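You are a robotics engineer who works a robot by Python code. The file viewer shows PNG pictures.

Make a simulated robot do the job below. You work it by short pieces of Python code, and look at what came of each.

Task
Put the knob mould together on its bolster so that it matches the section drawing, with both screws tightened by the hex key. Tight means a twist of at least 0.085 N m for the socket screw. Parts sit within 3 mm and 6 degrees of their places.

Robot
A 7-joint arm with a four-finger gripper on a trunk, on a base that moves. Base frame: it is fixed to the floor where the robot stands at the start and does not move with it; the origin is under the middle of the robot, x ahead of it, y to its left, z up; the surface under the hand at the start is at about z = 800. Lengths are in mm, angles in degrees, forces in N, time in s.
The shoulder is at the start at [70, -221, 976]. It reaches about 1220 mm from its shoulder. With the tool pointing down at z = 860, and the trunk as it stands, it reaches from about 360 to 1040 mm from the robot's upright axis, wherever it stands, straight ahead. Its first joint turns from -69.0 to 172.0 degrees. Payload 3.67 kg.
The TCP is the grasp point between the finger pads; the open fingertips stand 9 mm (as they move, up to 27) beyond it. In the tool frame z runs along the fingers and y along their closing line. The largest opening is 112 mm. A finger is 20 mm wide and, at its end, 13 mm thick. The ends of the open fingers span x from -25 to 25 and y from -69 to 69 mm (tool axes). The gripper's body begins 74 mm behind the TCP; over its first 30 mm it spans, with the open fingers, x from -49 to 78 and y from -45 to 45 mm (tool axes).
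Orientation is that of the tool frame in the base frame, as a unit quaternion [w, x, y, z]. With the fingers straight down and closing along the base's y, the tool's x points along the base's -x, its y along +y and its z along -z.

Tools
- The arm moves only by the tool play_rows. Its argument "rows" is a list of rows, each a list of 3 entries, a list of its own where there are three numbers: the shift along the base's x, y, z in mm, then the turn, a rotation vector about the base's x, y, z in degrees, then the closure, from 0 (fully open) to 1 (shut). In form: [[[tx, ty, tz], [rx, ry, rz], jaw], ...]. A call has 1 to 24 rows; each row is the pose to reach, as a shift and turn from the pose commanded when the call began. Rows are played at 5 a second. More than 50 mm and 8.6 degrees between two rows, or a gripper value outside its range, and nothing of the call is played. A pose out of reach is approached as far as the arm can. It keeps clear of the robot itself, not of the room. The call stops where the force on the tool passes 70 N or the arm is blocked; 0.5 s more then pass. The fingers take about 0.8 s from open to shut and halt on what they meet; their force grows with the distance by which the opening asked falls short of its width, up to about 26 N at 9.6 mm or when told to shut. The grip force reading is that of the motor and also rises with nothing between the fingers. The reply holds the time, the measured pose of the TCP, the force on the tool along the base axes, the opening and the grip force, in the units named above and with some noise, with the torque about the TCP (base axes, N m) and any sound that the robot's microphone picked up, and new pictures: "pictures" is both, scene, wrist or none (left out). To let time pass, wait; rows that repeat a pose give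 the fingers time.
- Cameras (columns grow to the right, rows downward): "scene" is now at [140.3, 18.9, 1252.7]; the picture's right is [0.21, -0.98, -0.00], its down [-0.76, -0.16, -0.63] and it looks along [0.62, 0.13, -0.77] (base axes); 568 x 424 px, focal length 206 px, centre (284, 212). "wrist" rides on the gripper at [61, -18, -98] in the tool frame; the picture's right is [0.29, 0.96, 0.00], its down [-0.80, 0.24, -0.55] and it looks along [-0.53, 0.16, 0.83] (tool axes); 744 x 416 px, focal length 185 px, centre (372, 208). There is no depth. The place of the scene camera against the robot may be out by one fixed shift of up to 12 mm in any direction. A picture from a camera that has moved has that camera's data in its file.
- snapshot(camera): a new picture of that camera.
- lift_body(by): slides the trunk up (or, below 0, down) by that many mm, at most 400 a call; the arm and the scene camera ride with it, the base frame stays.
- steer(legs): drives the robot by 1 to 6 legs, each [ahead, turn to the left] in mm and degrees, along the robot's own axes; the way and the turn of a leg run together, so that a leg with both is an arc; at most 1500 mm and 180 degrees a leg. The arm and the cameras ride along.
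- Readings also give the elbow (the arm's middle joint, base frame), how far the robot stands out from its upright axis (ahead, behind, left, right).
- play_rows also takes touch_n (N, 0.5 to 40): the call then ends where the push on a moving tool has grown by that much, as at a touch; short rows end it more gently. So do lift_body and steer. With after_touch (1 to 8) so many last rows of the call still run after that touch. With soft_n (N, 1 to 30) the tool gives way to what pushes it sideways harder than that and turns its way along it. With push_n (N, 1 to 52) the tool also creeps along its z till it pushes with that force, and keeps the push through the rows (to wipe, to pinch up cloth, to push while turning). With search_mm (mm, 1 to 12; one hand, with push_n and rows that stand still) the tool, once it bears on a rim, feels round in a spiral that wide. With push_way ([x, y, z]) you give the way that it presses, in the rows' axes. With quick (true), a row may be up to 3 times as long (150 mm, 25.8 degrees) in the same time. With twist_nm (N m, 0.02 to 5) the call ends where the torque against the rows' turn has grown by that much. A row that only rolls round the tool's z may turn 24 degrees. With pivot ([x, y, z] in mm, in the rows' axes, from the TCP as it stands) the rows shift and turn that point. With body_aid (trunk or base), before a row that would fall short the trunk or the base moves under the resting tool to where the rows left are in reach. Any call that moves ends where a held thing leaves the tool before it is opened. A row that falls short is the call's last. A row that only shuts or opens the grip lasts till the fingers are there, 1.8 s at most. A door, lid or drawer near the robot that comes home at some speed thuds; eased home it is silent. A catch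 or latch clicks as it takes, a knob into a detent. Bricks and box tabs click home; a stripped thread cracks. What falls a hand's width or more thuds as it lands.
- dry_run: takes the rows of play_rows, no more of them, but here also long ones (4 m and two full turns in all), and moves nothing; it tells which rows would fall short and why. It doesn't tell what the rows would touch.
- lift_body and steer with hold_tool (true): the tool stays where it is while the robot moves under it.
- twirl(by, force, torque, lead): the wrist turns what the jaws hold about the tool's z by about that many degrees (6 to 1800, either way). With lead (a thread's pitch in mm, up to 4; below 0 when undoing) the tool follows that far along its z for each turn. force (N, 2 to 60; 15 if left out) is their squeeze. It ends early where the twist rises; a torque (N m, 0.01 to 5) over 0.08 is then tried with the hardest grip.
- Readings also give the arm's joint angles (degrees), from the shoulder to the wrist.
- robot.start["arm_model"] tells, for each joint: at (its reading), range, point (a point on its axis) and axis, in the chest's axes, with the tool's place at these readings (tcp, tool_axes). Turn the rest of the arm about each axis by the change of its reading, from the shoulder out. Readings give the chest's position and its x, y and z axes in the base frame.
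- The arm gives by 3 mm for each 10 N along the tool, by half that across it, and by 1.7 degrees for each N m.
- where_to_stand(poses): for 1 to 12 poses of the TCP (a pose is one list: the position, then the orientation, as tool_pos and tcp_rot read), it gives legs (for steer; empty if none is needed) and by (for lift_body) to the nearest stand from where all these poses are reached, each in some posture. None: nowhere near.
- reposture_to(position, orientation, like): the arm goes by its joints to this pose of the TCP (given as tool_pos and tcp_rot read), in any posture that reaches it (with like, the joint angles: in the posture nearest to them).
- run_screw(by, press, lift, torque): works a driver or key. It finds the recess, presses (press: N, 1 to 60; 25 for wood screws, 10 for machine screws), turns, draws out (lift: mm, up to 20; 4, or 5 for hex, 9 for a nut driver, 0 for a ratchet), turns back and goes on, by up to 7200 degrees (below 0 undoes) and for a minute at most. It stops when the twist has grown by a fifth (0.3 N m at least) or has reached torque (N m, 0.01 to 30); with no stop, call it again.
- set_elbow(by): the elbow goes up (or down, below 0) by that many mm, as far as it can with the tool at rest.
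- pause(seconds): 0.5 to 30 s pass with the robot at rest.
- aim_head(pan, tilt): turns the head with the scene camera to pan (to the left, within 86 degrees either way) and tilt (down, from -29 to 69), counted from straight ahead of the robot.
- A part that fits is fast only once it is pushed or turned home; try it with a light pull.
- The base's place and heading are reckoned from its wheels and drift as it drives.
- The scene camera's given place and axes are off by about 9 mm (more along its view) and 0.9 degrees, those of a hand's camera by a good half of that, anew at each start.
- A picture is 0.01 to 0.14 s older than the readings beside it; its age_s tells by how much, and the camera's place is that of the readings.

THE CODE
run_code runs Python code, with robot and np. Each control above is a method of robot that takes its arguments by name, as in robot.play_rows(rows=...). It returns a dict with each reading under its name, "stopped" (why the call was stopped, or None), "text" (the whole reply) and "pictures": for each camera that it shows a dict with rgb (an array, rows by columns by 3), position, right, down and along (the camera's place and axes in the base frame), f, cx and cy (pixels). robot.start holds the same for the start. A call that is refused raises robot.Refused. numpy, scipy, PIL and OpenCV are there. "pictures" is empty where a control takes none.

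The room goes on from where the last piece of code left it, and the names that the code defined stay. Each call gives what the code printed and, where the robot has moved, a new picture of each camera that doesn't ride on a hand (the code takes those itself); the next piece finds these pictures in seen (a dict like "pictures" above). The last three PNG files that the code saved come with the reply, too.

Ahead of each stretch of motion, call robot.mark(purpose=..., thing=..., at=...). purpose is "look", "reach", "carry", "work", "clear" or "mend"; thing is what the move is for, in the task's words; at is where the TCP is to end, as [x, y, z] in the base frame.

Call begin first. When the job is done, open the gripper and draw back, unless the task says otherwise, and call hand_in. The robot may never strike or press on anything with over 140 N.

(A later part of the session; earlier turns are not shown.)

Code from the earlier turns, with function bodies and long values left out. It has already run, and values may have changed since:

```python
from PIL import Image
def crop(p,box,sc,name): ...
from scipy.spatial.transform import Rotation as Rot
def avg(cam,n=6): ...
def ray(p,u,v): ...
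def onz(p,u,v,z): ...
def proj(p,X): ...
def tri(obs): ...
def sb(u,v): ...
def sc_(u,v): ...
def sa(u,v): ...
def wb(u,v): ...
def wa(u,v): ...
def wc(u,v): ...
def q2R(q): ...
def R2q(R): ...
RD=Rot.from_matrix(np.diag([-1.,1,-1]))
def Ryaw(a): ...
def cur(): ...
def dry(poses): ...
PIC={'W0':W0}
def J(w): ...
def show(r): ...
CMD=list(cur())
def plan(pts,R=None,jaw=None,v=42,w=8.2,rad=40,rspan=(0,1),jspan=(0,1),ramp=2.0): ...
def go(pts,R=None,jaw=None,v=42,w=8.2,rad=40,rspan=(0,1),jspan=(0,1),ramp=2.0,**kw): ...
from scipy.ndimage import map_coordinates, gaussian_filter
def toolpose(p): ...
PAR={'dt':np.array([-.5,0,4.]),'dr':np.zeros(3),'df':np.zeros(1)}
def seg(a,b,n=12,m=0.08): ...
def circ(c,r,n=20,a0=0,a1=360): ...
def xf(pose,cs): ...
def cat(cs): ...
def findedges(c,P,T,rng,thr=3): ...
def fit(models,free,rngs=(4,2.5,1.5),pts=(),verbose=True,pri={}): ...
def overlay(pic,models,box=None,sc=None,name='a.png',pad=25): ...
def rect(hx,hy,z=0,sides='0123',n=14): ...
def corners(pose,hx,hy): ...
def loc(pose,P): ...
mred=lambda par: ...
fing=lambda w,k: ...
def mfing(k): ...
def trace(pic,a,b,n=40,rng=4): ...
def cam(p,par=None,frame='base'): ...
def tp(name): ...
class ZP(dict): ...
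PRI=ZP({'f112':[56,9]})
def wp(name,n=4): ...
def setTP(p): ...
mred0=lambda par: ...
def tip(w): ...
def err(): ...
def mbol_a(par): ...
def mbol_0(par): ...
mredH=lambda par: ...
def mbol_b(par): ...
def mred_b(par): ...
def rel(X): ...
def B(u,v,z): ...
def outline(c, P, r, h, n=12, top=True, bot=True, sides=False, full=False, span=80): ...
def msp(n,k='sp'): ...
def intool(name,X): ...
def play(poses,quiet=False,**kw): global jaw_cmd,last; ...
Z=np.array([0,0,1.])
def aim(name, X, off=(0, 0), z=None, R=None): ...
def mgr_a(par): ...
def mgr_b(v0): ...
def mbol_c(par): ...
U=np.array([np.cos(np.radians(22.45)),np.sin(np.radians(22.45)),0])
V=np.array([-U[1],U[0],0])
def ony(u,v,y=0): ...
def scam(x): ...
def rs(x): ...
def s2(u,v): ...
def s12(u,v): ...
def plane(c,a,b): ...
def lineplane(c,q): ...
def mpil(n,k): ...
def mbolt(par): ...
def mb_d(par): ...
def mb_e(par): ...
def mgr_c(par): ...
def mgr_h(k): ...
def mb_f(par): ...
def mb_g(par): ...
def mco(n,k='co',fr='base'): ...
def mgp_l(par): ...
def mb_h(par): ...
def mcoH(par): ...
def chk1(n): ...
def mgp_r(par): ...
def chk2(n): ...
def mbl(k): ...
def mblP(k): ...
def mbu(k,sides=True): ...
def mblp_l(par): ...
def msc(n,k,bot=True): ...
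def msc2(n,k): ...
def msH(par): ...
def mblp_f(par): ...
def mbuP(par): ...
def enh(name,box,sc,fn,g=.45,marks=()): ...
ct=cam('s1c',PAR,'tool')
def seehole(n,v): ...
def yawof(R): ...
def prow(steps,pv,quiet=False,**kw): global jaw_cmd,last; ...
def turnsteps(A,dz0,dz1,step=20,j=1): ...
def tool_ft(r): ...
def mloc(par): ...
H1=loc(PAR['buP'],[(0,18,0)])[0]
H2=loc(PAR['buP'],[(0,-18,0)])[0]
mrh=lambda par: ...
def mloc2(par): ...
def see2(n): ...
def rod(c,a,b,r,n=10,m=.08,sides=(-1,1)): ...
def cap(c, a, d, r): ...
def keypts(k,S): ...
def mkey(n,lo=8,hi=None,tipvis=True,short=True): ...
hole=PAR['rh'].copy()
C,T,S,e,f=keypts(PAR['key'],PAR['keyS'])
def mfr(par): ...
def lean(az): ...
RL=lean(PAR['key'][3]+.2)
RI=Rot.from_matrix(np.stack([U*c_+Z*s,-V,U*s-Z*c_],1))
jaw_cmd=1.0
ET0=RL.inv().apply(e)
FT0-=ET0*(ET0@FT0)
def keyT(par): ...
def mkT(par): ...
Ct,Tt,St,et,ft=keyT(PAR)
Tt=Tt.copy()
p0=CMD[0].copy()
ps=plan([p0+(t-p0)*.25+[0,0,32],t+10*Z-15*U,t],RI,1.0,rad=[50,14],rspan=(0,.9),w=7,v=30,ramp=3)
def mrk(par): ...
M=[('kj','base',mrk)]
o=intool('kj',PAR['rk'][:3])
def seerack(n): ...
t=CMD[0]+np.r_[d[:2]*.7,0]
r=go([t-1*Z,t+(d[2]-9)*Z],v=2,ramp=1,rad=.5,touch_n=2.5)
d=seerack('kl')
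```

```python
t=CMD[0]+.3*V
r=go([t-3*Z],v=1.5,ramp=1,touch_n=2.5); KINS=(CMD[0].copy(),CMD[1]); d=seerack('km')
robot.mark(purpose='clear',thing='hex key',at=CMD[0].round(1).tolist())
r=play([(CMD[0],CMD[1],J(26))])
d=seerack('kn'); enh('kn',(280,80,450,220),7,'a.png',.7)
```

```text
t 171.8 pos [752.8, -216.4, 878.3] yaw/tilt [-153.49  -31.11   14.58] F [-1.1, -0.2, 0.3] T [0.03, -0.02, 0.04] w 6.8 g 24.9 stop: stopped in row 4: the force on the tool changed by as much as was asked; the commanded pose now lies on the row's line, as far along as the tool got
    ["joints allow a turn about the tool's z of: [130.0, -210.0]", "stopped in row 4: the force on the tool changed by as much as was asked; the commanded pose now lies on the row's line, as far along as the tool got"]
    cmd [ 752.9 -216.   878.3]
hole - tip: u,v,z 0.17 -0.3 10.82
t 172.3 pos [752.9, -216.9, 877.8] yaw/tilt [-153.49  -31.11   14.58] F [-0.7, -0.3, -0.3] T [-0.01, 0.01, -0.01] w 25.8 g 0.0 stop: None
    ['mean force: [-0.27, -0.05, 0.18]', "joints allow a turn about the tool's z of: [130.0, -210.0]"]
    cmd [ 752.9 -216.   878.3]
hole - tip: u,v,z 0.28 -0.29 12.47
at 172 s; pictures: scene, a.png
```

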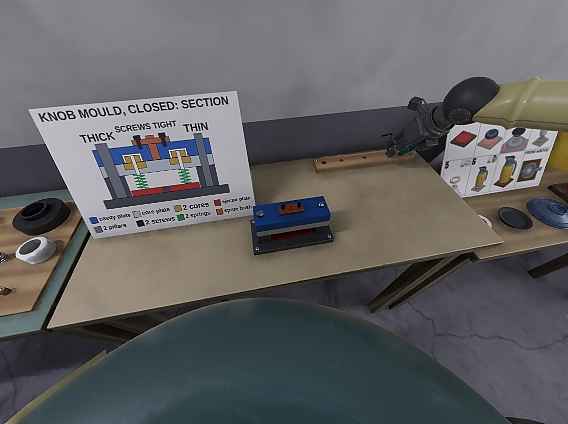

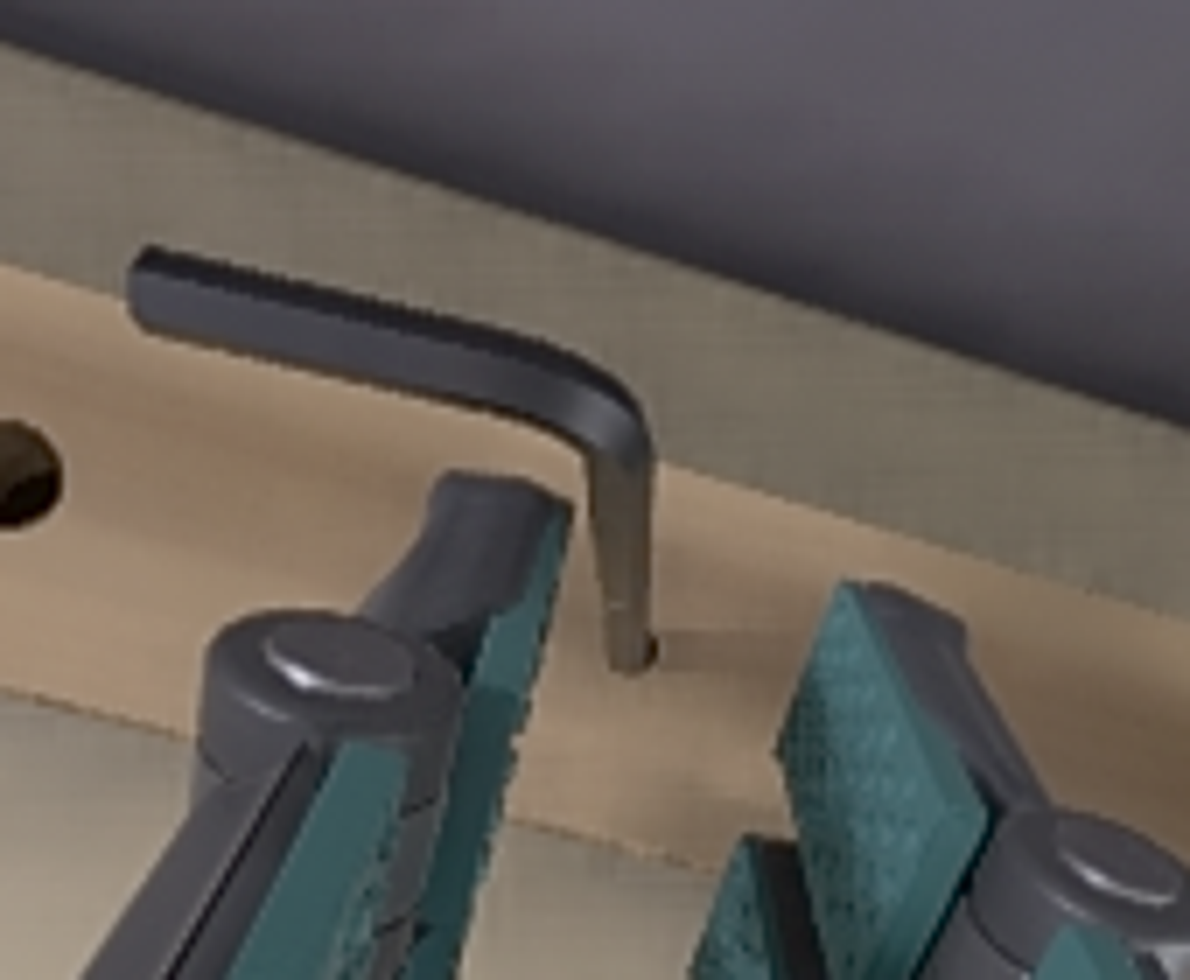

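```python
PAR['kS']=np.array([0,0,0,0,9,0.])  # offset of the tip, lean to U, lean to V, spin
def keyS(par):
    k=par['kS']; e_=Z+U*np.tan(np.radians(k[3]))+V*np.tan(np.radians(k[4])); e_/=np.linalg.norm(e_)
    f_=Rot.from_euler('z',k[5],degrees=True).apply(V); f_=f_-e_*(e_@f_); f_/=np.linalg.norm(f_); S_=par['keyS']
    T_=par['rk'][:3]+k[:3]-5.3*Z-5.3*e_; C_=T_+e_*S_[0]; return C_,T_,C_+f_*S_[1],e_,f_
def mkS(n,hi=75,lo=9):
    def g(par):
        C_,T_,S_,e_,f_=keyS(par); r_=par['keyS'][2]; c=cam(n)
        return rod(c,C_-lo*e_,C_-hi*e_,r_,10)+rod(c,C_+8*f_,S_,r_,8)+cap(c,S_,f_,r_)
    return (n,'base',g)
M=[mkS('kn')]; fit(M,{'kS':[.3,.3,.5,5,5,10]},rngs=(5,3,2,1.2)); overlay('kn',M)
def grasp_pose():
    C_,T_,S_,e_,f_=keyS(PAR); Q=Rot.from_matrix(np.stack([-f_,np.cross(e_,f_),-e_],1)); return C_-Q.apply([15,0,-8]),Q,e_
tg,RG,eu=grasp_pose(); print(tg,rel(tg),(RG*RD.inv()).as_euler('zyx',degrees=True))
```

```text
kS [-0.17  0.2  -0.38 -1.01  8.53  0.27] +- [0.24 0.21 0.24 0.21 0.16 0.29]
rms [('kn', 39, 0.15)]
[ 772.15561054 -179.05768943  892.11038663] [ 227.63922028 -353.06524293  892.11038663] [112.37498487  -4.17635088  -7.51401185]
at 172 s; pictures: a.png
```

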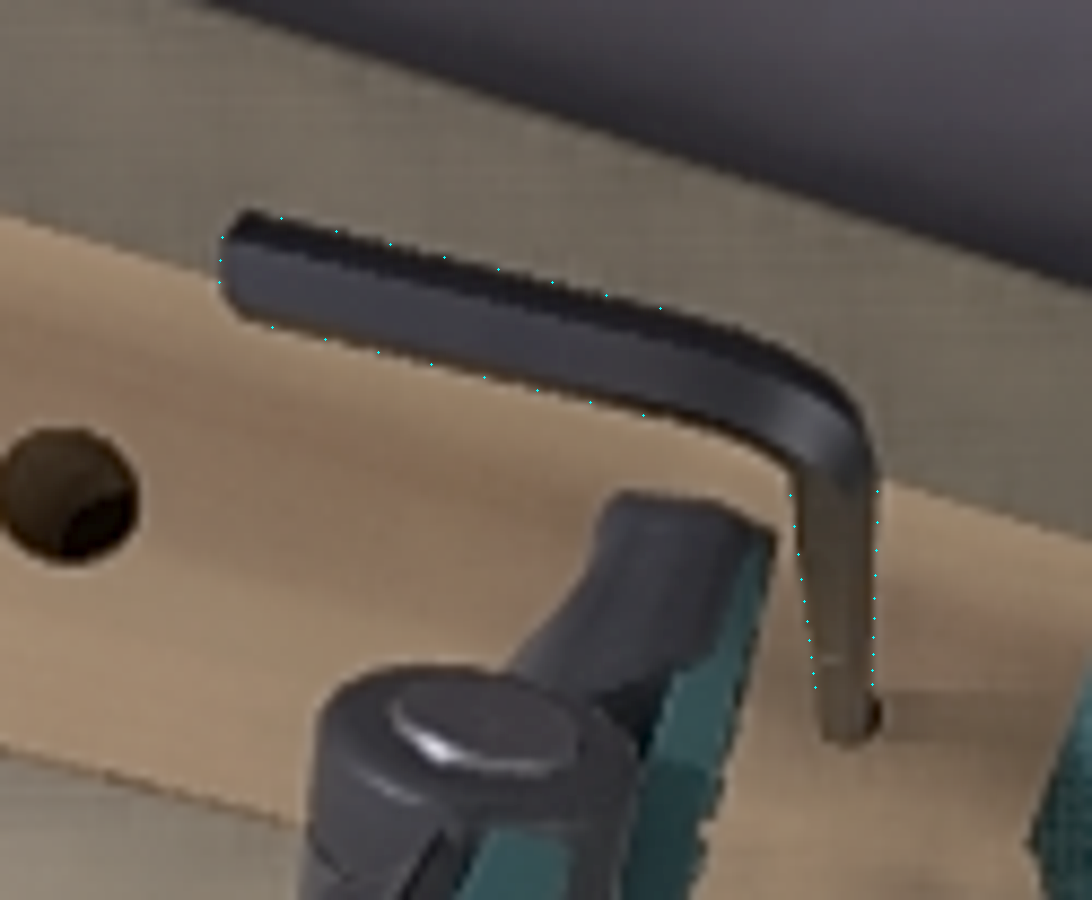

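```python
def clearance(ps,start=None):
    C_,T_,S_,e_,f_=keyS(PAR); K=np.vstack([np.linspace(C_,T_,30),np.linspace(C_,S_,12)]); out=[]
    full=[start or (CMD[0],CMD[1],jaw_cmd)]+ps
    for (a,A,ja),(b,Bq,jb) in zip(full,full[1:]):
        m=1e9
        for s_ in(.25,.5,.75,1):
            Q=Rot.from_rotvec((Bq*A.inv()).as_rotvec()*s_)*A; L=np.abs(Q.inv().apply(K-(a+(b-a)*s_))-[0,0,-25]); w=56*(1-ja-(jb-ja)*s_)
            dd=np.maximum(np.stack([L[:,0]-26,np.abs(L[:,1]-w-7)-7,L[:,2]-53.5],1),0); m=min(m,np.linalg.norm(dd,axis=1).min()-2.9)
        out.append(round(m,1))
    return out
p0=CMD[0].copy(); th=tg+eu*48
ps=plan([p0-22*U+16*Z,th-22*U+14*Z-12*V,th],RG,J(22),rad=[18,22],rspan=(.25,.92),v=22,jspan=(.4,.7),ramp=1.5)
cl=clearance(ps); print(len(ps),cl); assert min(cl[2:])>5 and min(cl)>0
robot.mark(purpose='reach',thing='hex key',at=tg.round(1).tolist())
r=play(ps); print(r['joint angles'])
p=wp('ko',6); enh('ko',(280,60,450,260),5,'b.png',.7)
```

```text
15 [np.float64(0.8), np.float64(2.4), np.float64(5.7), np.float64(-0.1), np.float64(-1.2), np.float64(0.2), np.float64(2.3), np.float64(4.8), np.float64(7.6), np.float64(10.6), np.float64(12.9), np.float64(14.0), np.float64(14.0), np.float64(12.7), np.float64(12.6)]
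Traceback (most recent call last):
  File "code97", line 14, in <module>
    cl=clearance(ps); print(len(ps),cl); assert min(cl[2:])>5 and min(cl)>0
                                                ^^^^^^^^^^^^^^^^^^^^^^^^^^^
AssertionError
at 172 s; pictures: none, as the robot has not moved
```

```python
ps=plan([p0-32*U+18*Z+2*V,th-34*U+16*Z-12*V,th],RG,J(22),rad=[20,26],rspan=(.3,.93),v=24,jspan=(.4,.7),ramp=1.5)
cl=clearance(ps); print(len(ps),np.array(cl)); assert min(cl[2:])>6 and min(cl)>0
robot.mark(purpose='reach',thing='hex key',at=tg.round(1).tolist())
r=play(ps); print(r['joint angles'])
p=wp('ko',6); enh('ko',(280,60,450,260),5,'b.png',.7)
```

```text
15 [ 1.   4.7 15.  10.7  9.1  9.4 11.6 14.3 16.9 18.7 18.4 16.6 14.4 12.1 12. ]
t 175.7 pos [767.7, -173.6, 940.5] yaw/tilt [112.65  -3.95  -7.32] F [-0.3, -0.2, -0.2] T [-0.07, 0.02, 0.0] w 22.8 g 0.1 stop: None
    ["joints allow a turn about the tool's z of: [80.0, -290.0]"]
    cmd [ 768.7 -172.8  939.6]
[132.5, 32.4, 51.0, 98.1, 115.9, 77.9, 117.7]
at 176 s; pictures: scene, b.png
```

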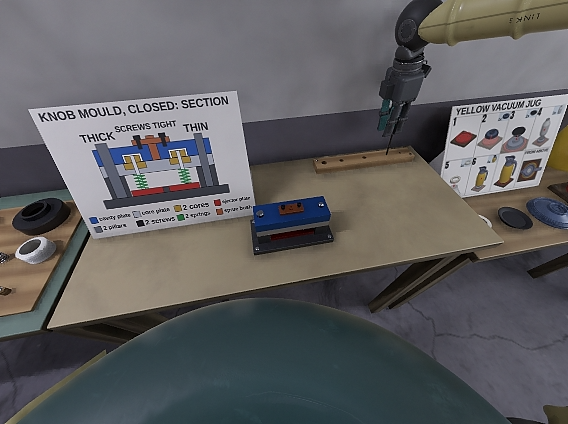

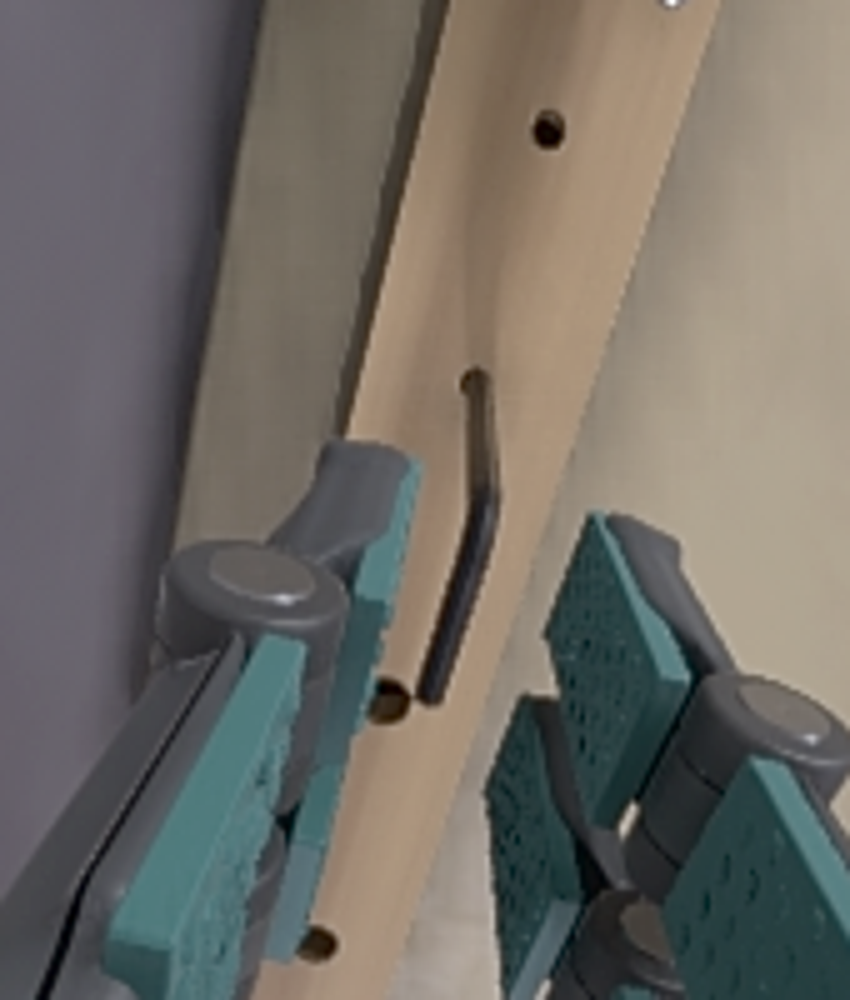

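```python
def mrk2(par):
    s=par['rkS']; return xf(par['rk'],[circ((0,160,0),s[1],10,100,290),circ((0,80,0),s[2],10,200,290),circ((0,80,0),s[2],6,80,160),circ((0,-50,0),s[3],12)])
M=[mkS('kn'),mkS('ko',70,14),('ko','base',mrk2),('kn','base',mrk)]
fit(M,{'kS':[.3,.3,.5,5,5,10],'e_ko':[.7,.7,.7,.1,.1,.1],'e_kn':[.7,.7,.7,.1,.1,.1]},rngs=(3,2,1.2),pri=PRI); overlay('ko',M)
C_,T_,S_,e_,f_=keyS(PAR); print([intool('ko',x).round(2) for x in(C_,T_,S_)])
tg,RG,eu=grasp_pose(); tg=tg-RG.apply([1,0,0]); tr=PIC['ko']['TP'][0]+PAR['e_ko'][:3]-CMD[0]; print(tr,(PIC['ko']['TP'][1]*CMD[1].inv()).as_rotvec(degrees=True))
t=tg-.6*tr
r=go([t],RG,J(16),v=14,ramp=1.5,rspan=(0,.3),jspan=(.5,1))
p=wp('kp',6)
r=play([(t,RG,1.0)]); print(tool_ft(r)); KGR=(CMD[0].copy(),CMD[1])
p=wp('kq',6); enh('kp',(335,110,425,240),7,'b.png',.7); enh('kq',(335,110,425,240),7,'c.png',.7)
```

```text
kS [-0.71 -0.08 -0.14 -0.88  8.47  0.15] +- [0.16 0.15 0.24 0.16 0.15 0.23]
e_ko [ 0.51  0.33 -0.85 -0.08  0.06  0.18] +- [0.18 0.17 0.22 0.07 0.08 0.05]
e_kn [-0.58  0.21 -0.86  0.11 -0.06  0.01] +- [0.13 0.1  0.2  0.05 0.08 0.04]
rms [('kn', 39, 0.16), ('ko', 39, 0.25), ('ko', 38, 0.16), ('kn', 56, 0.31)]
[array([15.46,  0.19, 39.6 ]), array([ 15.68,   0.1 , 131.98]), array([-17.63,  -0.13,  39.68])]
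[-0.2331974   0.02076641 -0.13148513] [0.17031315 0.24294421 0.24092726]
t 177.1 pos [771.4, -179.4, 892.0] yaw/tilt [112.23  -4.02  -7.4 ] F [0.9, 0.4, 0.5] T [-0.02, 0.01, -0.02] w 16.8 g 0.1 stop: None
    ["joints allow a turn about the tool's z of: [80.0, -290.0]"]
    cmd [ 771.6 -178.4  892.3]
t 177.9 pos [770.3, -179.4, 892.3] yaw/tilt [112.23  -3.96  -7.49] F [0.2, -1.9, 0.2] T [-0.07, 0.04, -0.01] w 4.9 g 24.1 stop: None
    ['mean force: [-0.08, -0.26, 0.25]', "joints allow a turn about the tool's z of: [80.0, -290.0]"]
    cmd [ 771.6 -178.4  892.3]
(array([1.84, 0.54, 0.06]), array([-0.064,  0.049, -0.   ]))
at 178 s; pictures: scene, a.png, b.png, c.png
```

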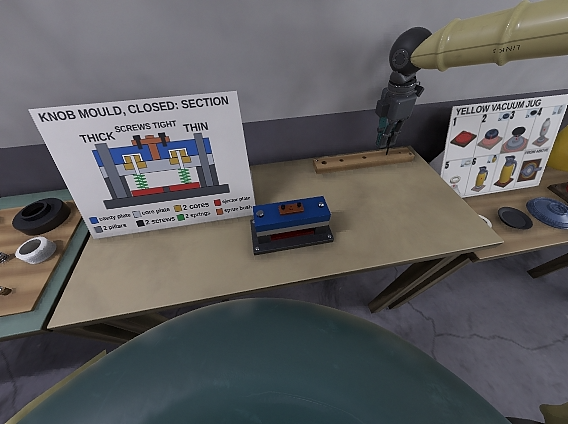

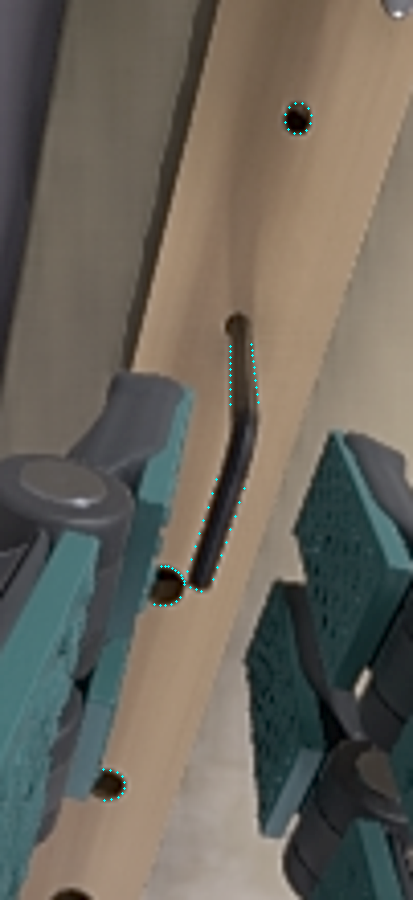

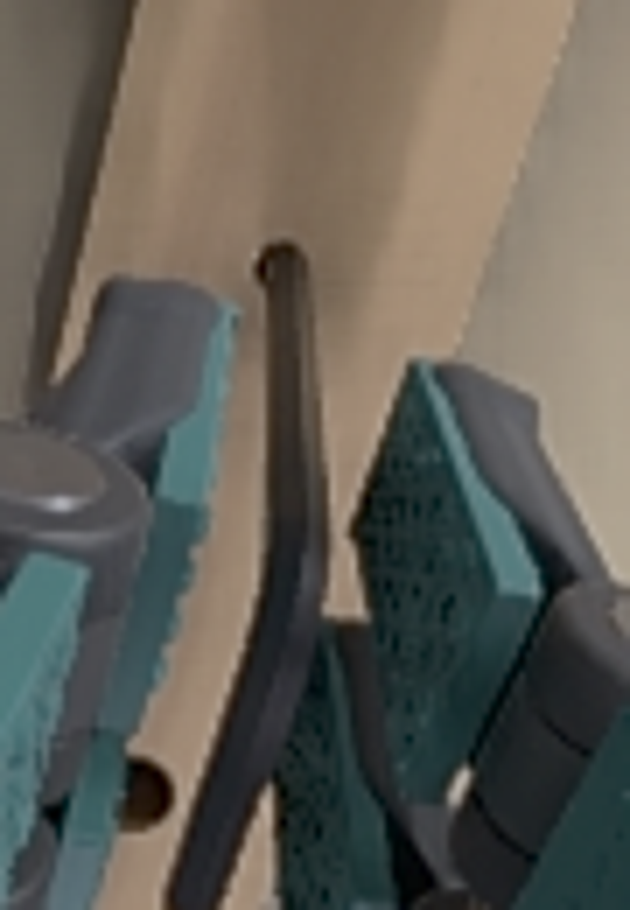

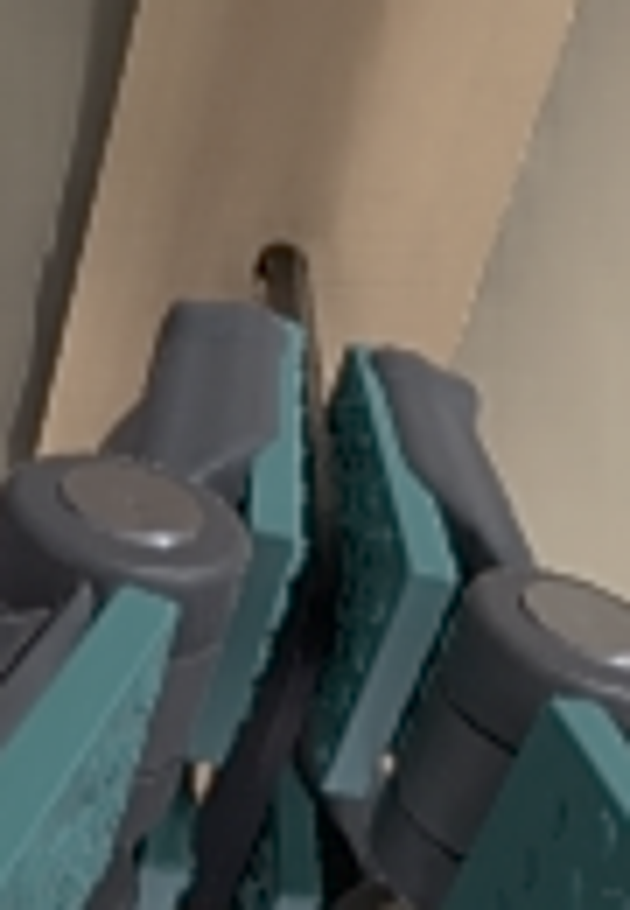

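```python
def mrk3(par):
    s=par['rkS']; return xf(par['rk'],[circ((0,-50,0),s[3],12),circ((0,0,0),s[3],6,-100,20)])
def mkp(par):
    C_,T_,S_,e_,f_=keyS(par); r_=par['keyS'][2]; c=cam('kp')
    return rod(c,C_-14*e_,C_-70*e_,r_,10)+rod(c,C_+8*f_,S_,r_,8)+cap(c,S_,f_,r_)
M=[('kp','base',mrk3),('kp','base',mkp)]
fit(M,{'e_kp':[.7,.7,.7,.1,.1,.1]},rngs=(3,2,1.2)); overlay('kp',M)
print([intool('kp',x).round(2) for x in(C_,T_,S_)])
def hexphase(n,X):
    c=cam(n); g=c['rgb'].astype(float).mean(2); a=np.radians(np.arange(0,360,5.)); out=[]
    for r_ in(2.6,2.9,3.2):
        uv=proj(c,X+r_*np.stack([np.cos(a),np.sin(a),0*a],1))-.5; v=map_coordinates(g,[uv[:,1],uv[:,0]],order=3); h=(-v*np.exp(6j*a)).mean(); out.append((round(np.degrees(np.angle(h))/6%60,1),round(abs(h),2)))
    return out
PAR['hd']=H1+10.3*Z
for n in('s2c','s2d','s2e','s2f'):
    if n=='s2f': fit([(n,'base',mloc2)],{'e_'+n:[.8,.8,.8,.13,.13,.13]},rngs=(3,2,1.2),verbose=False)
    fit([(n,'base',lambda par:[circ(par['hd'],4.8,20)])],{'hd':[1,1,.01]},rngs=(2,1.2),verbose=False); print(n,(PAR['hd']-H1).round(2),hexphase(n,PAR['hd']))
S1=PAR['hd'].copy()
PAR['hd']=H2+10.3*Z; fit([('s2f','base',lambda par:[circ(par['hd'],4.8,14,200,380)])],{'hd':[1,1,.01]},rngs=(2,1.2),verbose=False); print(PAR['hd']-H2,hexphase('s2f',PAR['hd']))
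print('s1i',hexphase('s1i',H1+10.3*Z))
```

```text
e_kp [-0.44  0.04 -0.29  0.04 -0.03  0.01] +- [0.08 0.1  0.23 0.09 0.08 0.07]
rms [('kp', 18, 0.25), ('kp', 38, 0.21)]
[array([15.87, -0.5 , -8.94]), array([16.09, -0.47, 83.43]), array([-17.21,  -0.51,  -8.86])]
s2c [ 0.27  0.11 10.3 ] [(np.float64(54.7), np.float64(2.31)), (np.float64(51.8), np.float64(2.44)), (np.float64(46.5), np.float64(1.2))]
s2d [ 0.23  0.09 10.3 ] [(np.float64(40.1), np.float64(1.61)), (np.float64(38.9), np.float64(1.39)), (np.float64(36.9), np.float64(1.13))]
s2e [ 0.15  0.05 10.3 ] [(np.float64(11.4), np.float64(0.42)), (np.float64(32.5), np.float64(0.57)), (np.float64(34.8), np.float64(0.92))]
s2f [ 0.04 -0.01 10.3 ] [(np.float64(23.3), np.float64(0.76)), (np.float64(39.5), np.float64(0.53)), (np.float64(39.8), np.float64(0.89))]
[ 0.16744689  0.29039628 10.29998899] [(np.float64(26.1), np.float64(1.22)), (np.float64(27.4), np.float64(1.51)), (np.float64(28.9), np.float64(1.53))]
s1i [(np.float64(17.3), np.float64(0.55)), (np.float64(23.5), np.float64(0.87)), (np.float64(27.9), np.float64(1.08))]
at 178 s; pictures: a.png
```

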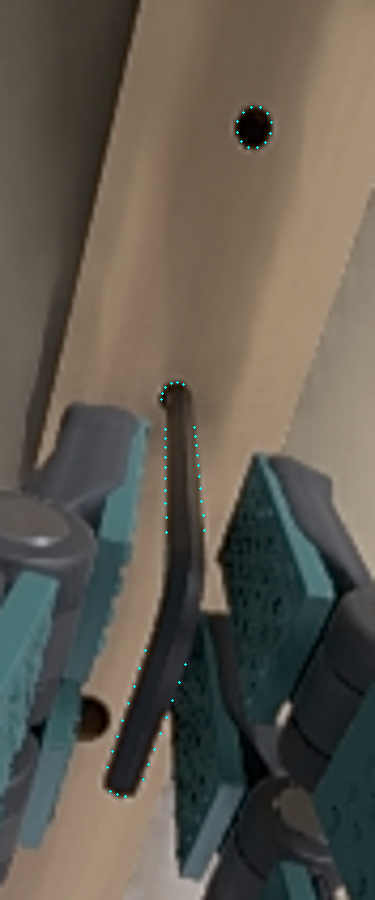

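```python
KT=np.array([16.1,0,83.4])
def plan_yaw(pts,Rend,dyaw,n,rspan,tspan,rad,ramp=3):
    """long roll about the vertical with the tilt blended on the way"""
    base=plan(pts,CMD[1],None,v=1,rad=rad,ramp=.01); X=np.array([CMD[0]]+[b[0] for b in base]); u=np.linspace(0,1,len(X))
    k=np.arange(n)+.5; sp=np.minimum(1,np.minimum(k,n-k)/ramp); uu=np.cumsum(sp)/sp.sum(); tt=(np.arange(n)+1)/n
    def split(R):
        z=R.apply(Z); ax=np.cross(-Z,z); a=np.arcsin(min(1,np.linalg.norm(ax))); tl=ax/max(np.linalg.norm(ax),1e-9)*a
        return tl,yawof(Rot.from_rotvec(-tl)*R)
    t0,y0=split(CMD[1]); t1,y1=split(Rend); dy=dyaw+((y1-y0-dyaw+180)%360-180)
    i0,i1=rspan; kk=np.arange(i1-i0)+.5; s2_=np.minimum(1,np.minimum(kk,i1-i0-kk)/2); fr=np.r_[np.zeros(i0),np.cumsum(s2_)/s2_.sum(),np.ones(n-i1)]
    ft=np.clip((uu-tspan[0])/(tspan[1]-tspan[0]),0,1)
    return [(np.array([np.interp(x,u,X[:,j]) for j in range(3)]),Rot.from_rotvec(t0+(t1-t0)*b)*Ryaw(y0+dy*a),jaw_cmd) for x,a,b in zip(uu,fr,ft)]
YAW=45.; R=Ryaw(YAW); t=H1+(10.3+6)*Z+[-.8,-.5,0]-R.apply(KT); p0=CMD[0].copy()
ps=plan_yaw([p0+eu*60,t+26*Z,t],R,292,24,(5,23),(.08,.5),[35,24],ramp=4)
print(max(rel(P+Q.apply([88,y,-110]))[0] for P,Q,j in ps for y in(-45,10)),[rel(P+Q.apply(KT)).round(0).tolist() for P,Q,j in ps[-9:]])
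robot.mark(purpose='carry',thing='hex key',at=t.round(1).tolist())
r=play(ps,quick=True); print(r['joint angles'])
p=wp('w1',8); enh('w1',(250,60,520,230),5,'a.png',.7)
```

```text
270.6536446715863 [[79.0, -74.0, 918.0], [62.0, -53.0, 922.0], [45.0, -35.0, 926.0], [30.0, -17.0, 931.0], [15.0, -1.0, 935.0], [4.0, 13.0, 937.0], [-1.0, 18.0, 927.0], [-1.0, 18.0, 918.0], [-1.0, 18.0, 914.0]]
t 183.2 pos [430.4, 88.4, 999.5] yaw/tilt [45.18  0.21 -0.09] F [0.0, -0.6, -0.1] T [-0.01, 0.01, 0.0] w 4.9 g 23.6 stop: None
    ["joints allow a turn about the tool's z of: [340.0, -60.0]"]
    cmd [430.5  88.4 997.9]
[107.4, 20.5, 106.1, 123.9, 116.4, 98.4, -117.3]
at 183 s; pictures: scene, a.png
```

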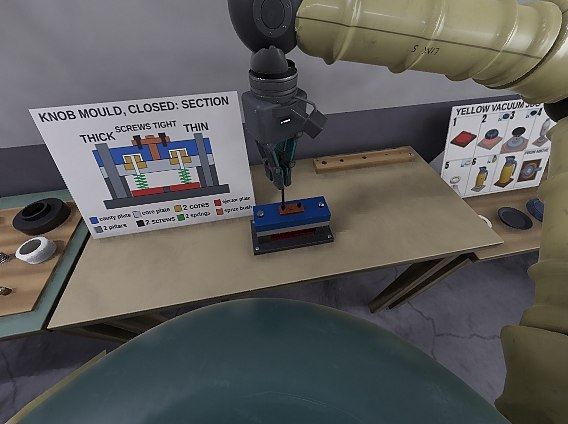

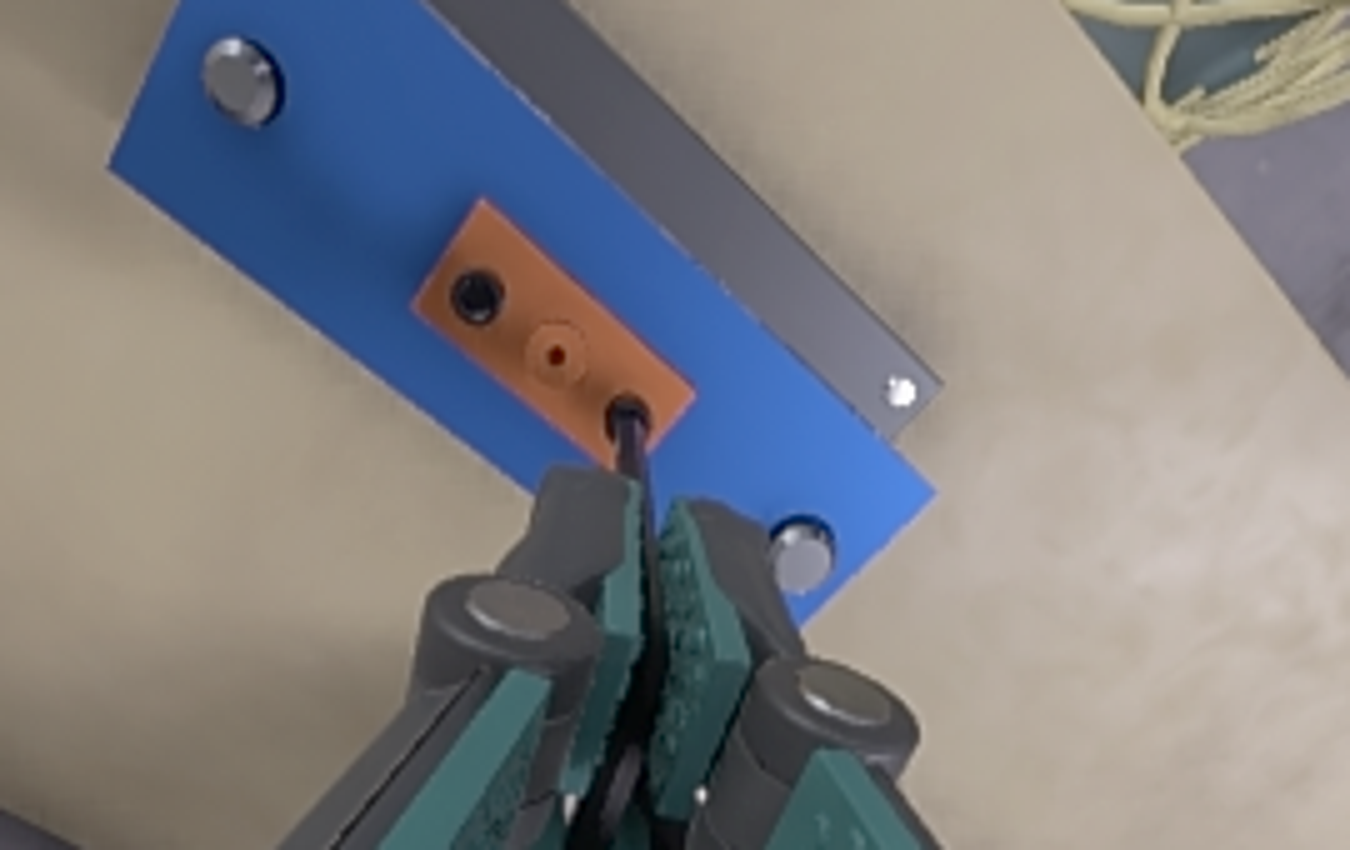

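```python
def free_px(uv):
    u,v=uv[:,0],uv[:,1]
    return ~(((v>149)&(np.abs(u-381)<30+(v-149)*1.0))|(v>255)|((v>136)&(np.abs(u-377)<8)))
def locate(n,verbose=False):
    a,b=PAR['blS'][:2]
    P,T=cat(xf(PAR['blP'],[seg((-a,b,0),(-a,-b,0),30,.03),seg((a,b,0),(a,-b,0),30,.03),seg((-a,-b,0),(a,-b,0),14),seg((-a,b,0),(a,b,0),14)])+xf(PAR['buP'],[circ((0,0,3.6),1.7,12)]))
    ok=free_px(proj(cam(n),P)); M=[(n,'base',lambda par:[(P[ok],T[ok])])]
    fit(M,{'e_'+n:[.8,.8,.7,.13,.13,.13]},rngs=(2.5,1.5,1.0),verbose=verbose); return M
def tipoff(n,Hh):
    t_,R_=PIC[n]['TP']; e_=PAR['e_'+n]; X=t_+e_[:3]+(Rot.from_rotvec(e_[3:],degrees=True)*R_).apply(KT); return X-Hh
def seekey(n,Hh,pic='a.png',hh=10.3,N=6):
    wp(n,N); locate(n); d=tipoff(n,Hh); print(n,'tip - hole top',d.round(2),'track',(d+Hh-CMD[0]-CMD[1].apply(KT)).round(2))
    if pic: c=cam(n); enh(n,(350,118,402,162),18,pic,.6,[(proj(c,circ(Hh+hh*Z,5,20)[0]),(0,255,255)),(proj(ct,circ(KT,2.89,6)[0]),(255,255,0))])
    return d
M=locate('w1',True); overlay('w1',M,name='b.png'); d=seekey('w1',H1,N=12)
PAR['hd']=H2+10.3*Z; fit([('w1','base',lambda par:[circ(par['hd'],4.7,20)])],{'hd':[1,1,.01]},rngs=(2,1.2),verbose=False); print(PAR['hd']-H2,hexphase('w1',PAR['hd']))
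```

```text
e_w1 [ 0.75  0.47 -0.07 -0.07 -0.02  0.09] +- [0.23 0.24 0.25 0.11 0.12 0.06]
rms [('w1', 73, 0.4)]
w1 tip - hole top [ 0.07 -0.13 17.17] track [0.87 0.37 0.87]
[ 0.42888463 -0.03634924 10.30004781] [(np.float64(17.1), np.float64(0.63)), (np.float64(23.0), np.float64(0.53)), (np.float64(31.1), np.float64(0.88))]
at 183 s; pictures: b.png, a.png
```

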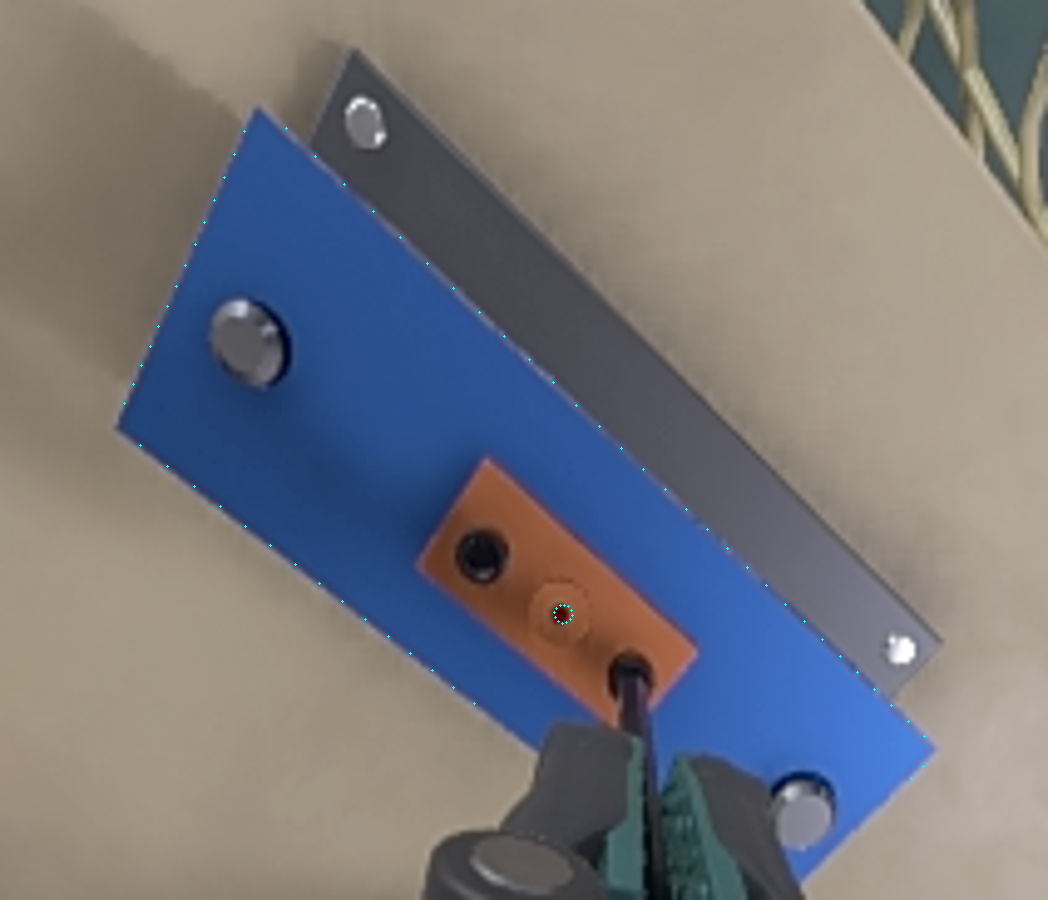

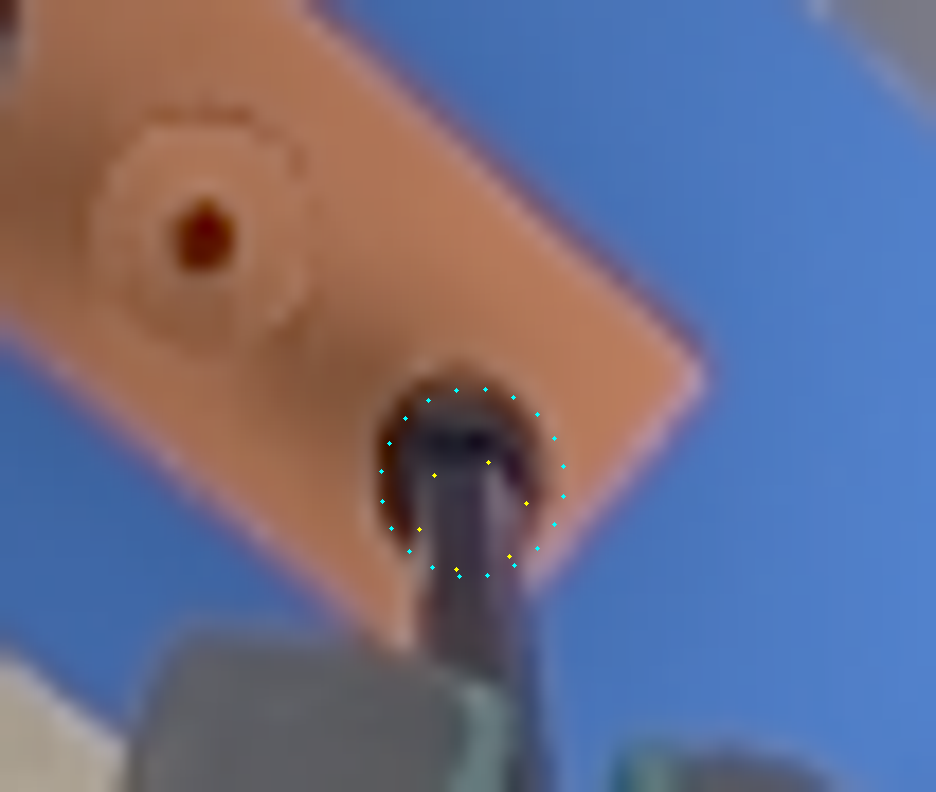

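```python
robot.mark(purpose='work',thing='screw',at=(CMD[0]-14*Z).round(1).tolist())
t=CMD[0]+CMD[1].apply([0,-.3,0])
r=go([t-2*Z,t-12.5*Z],v=2,ramp=1,rad=.5,touch_n=4); print(tool_ft(r))
d=seekey('w2',H1)
```

```text
t 185.0 pos [430.9, 88.1, 992.1] yaw/tilt [45.03  0.21 -0.09] F [-0.1, -0.9, 0.3] T [0.0, 0.0, -0.01] w 4.9 g 24.6 stop: stopped in row 7: the force on the tool changed by as much as was asked; the commanded pose now lies on the row's line, as far along as the tool got
    ["joints allow a turn about the tool's z of: [340.0, -60.0]", "stopped in row 7: the force on the tool changed by as much as was asked; the commanded pose now lies on the row's line, as far along as the tool got"]
    cmd [430.7  88.2 992.1]
(array([ 0.71, -0.56, -0.3 ]), array([-0.  , -0.  ,  0.01]))
w2 tip - hole top [-0.24 -0.59 10.49] track [ 0.35  0.12 -0.03]
at 185 s; pictures: scene, a.png
```

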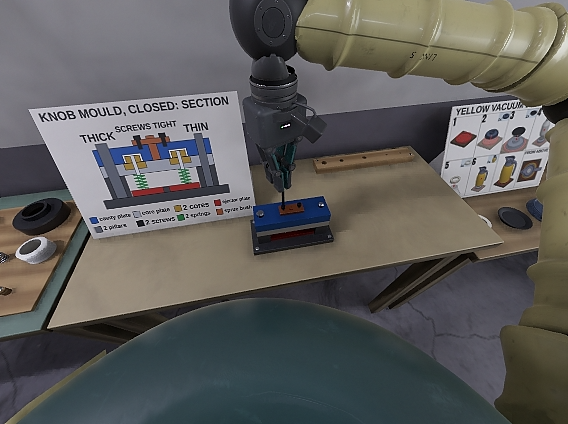

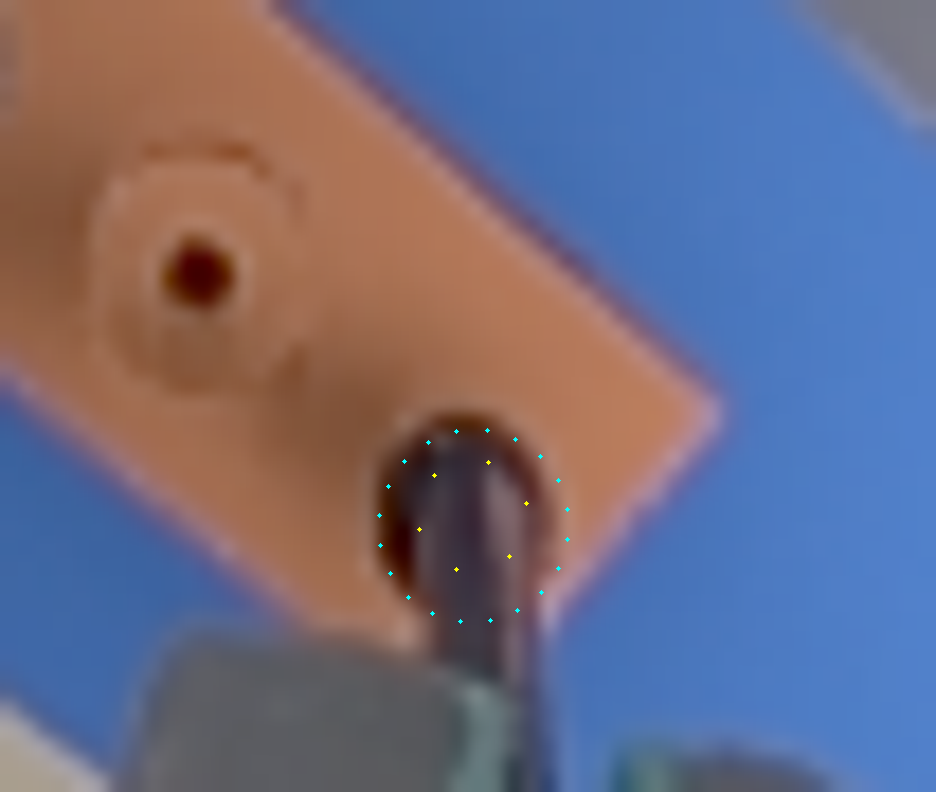

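```python
def twist(r):
    R=q2R(r['tcp_rot']); return round(float((np.array(r['torque'])-np.cross(R.apply(KT),r['wrist_force']))[2]),3)
st=[((.25,.25,-1.2),0,1)]+[((.25,.25,-1.2-1.6*k/8),-7.*k,1) for k in range(1,9)]
r=prow(st,KT,twist_nm=.2); print(twist(r)); d=seekey('w3',H1)
```

```text
t 187.2 pos [435.3, 74.1, 992.6] yaw/tilt [-10.91  -0.21  -0.25] F [-0.1, -0.3, 6.9] T [0.02, 0.17, 0.03] w 4.9 g 23.6 stop: None
    ["joints allow a turn about the tool's z of: [280.0, -110.0]"]
    cmd pivot [419.6  77.1 905.9]
-4.891
w3 tip - hole top [ 0.89  0.39 10.29] track [1.23 0.85 2.57]
at 187 s; pictures: scene, a.png
```

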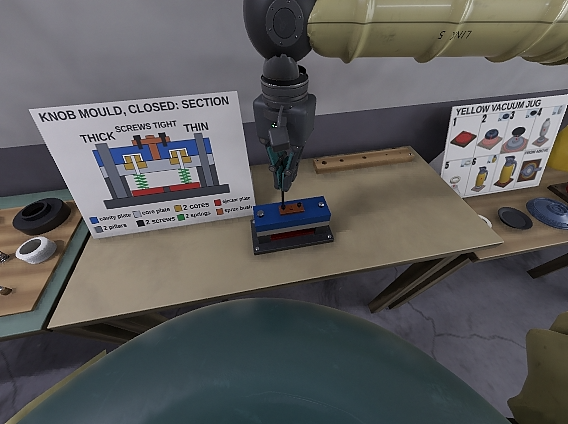

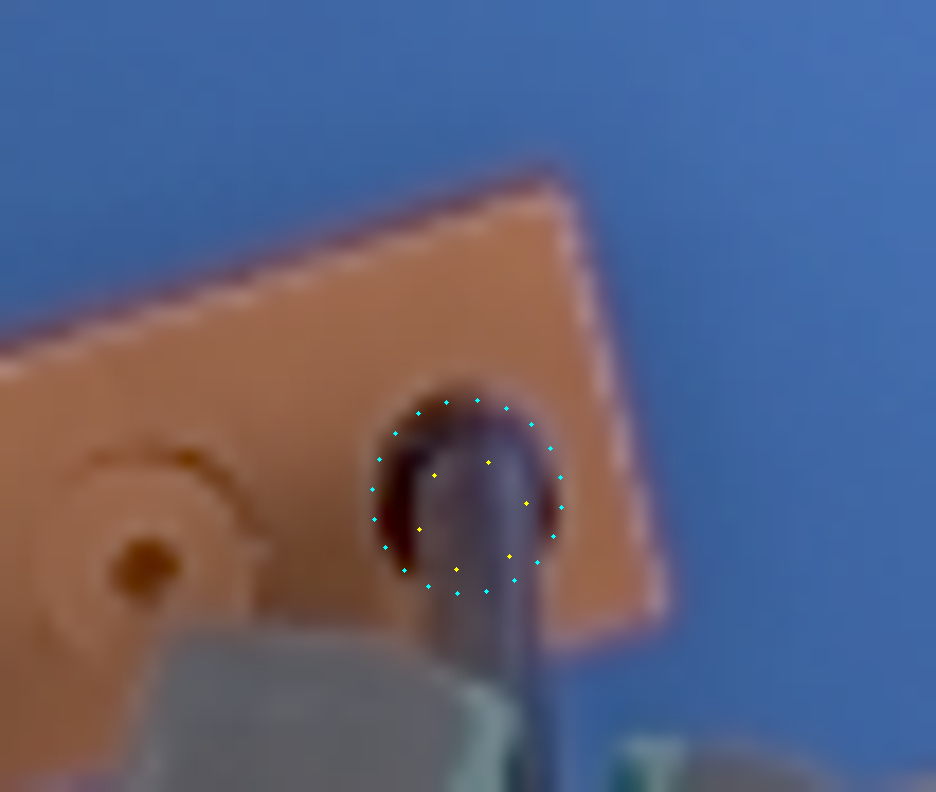

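```python
def twist(r):
    R=q2R(r['tcp_rot']); return round(float((np.array(r['torque'])-np.cross(R.apply(KT)/1000,r['wrist_force']))[2]),3)
st=[((-.8,-.45,.4),-8.*k+4,1) for k in range(1,11)]
r=prow(st,KT,twist_nm=.2); print(twist(r)); d=seekey('w4',H1)
```

```text
t 189.6 pos [419.7, 59.4, 990.9] yaw/tilt [-87.08  -0.07   0.25] F [0.7, 0.5, 2.9] T [0.11, -0.04, -0.04] w 4.9 g 24.1 stop: None
    ["joints allow a turn about the tool's z of: [210.0, -190.0]"]
    cmd pivot [418.8  76.6 906.3]
-0.028
w4 tip - hole top [ 0.16 -1.22  8.62] track [ 1.3  -0.31  0.5 ]
at 190 s; pictures: scene, a.png
```

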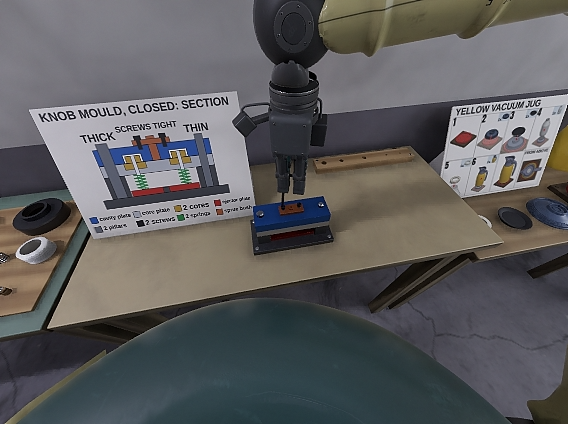

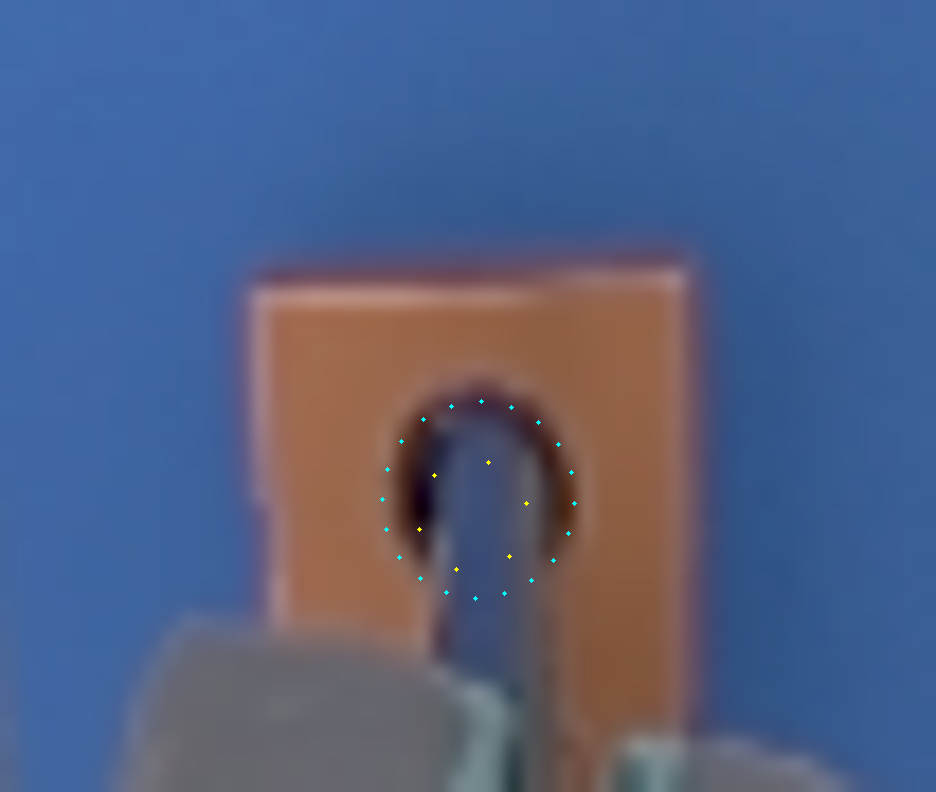

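```python
def strip(ns,box,sc,fn='a.png',g=.5):
    im=np.hstack([(255*(PIC[k]['rgb'][box[1]:box[3],box[0]:box[2]]/255.)**g).astype(np.uint8) for k in ns]); Image.fromarray(im).resize((im.shape[1]*sc,im.shape[0]*sc),Image.BICUBIC).save(fn)
strip(['kq','w1','w2','w3','w4'],(355,128,395,250),8)
S1_=avg('scene',8); crop(S1_,(260,160,320,225),14,'b.png')
```

```text
at 190 s; pictures: a.png, b.png
```

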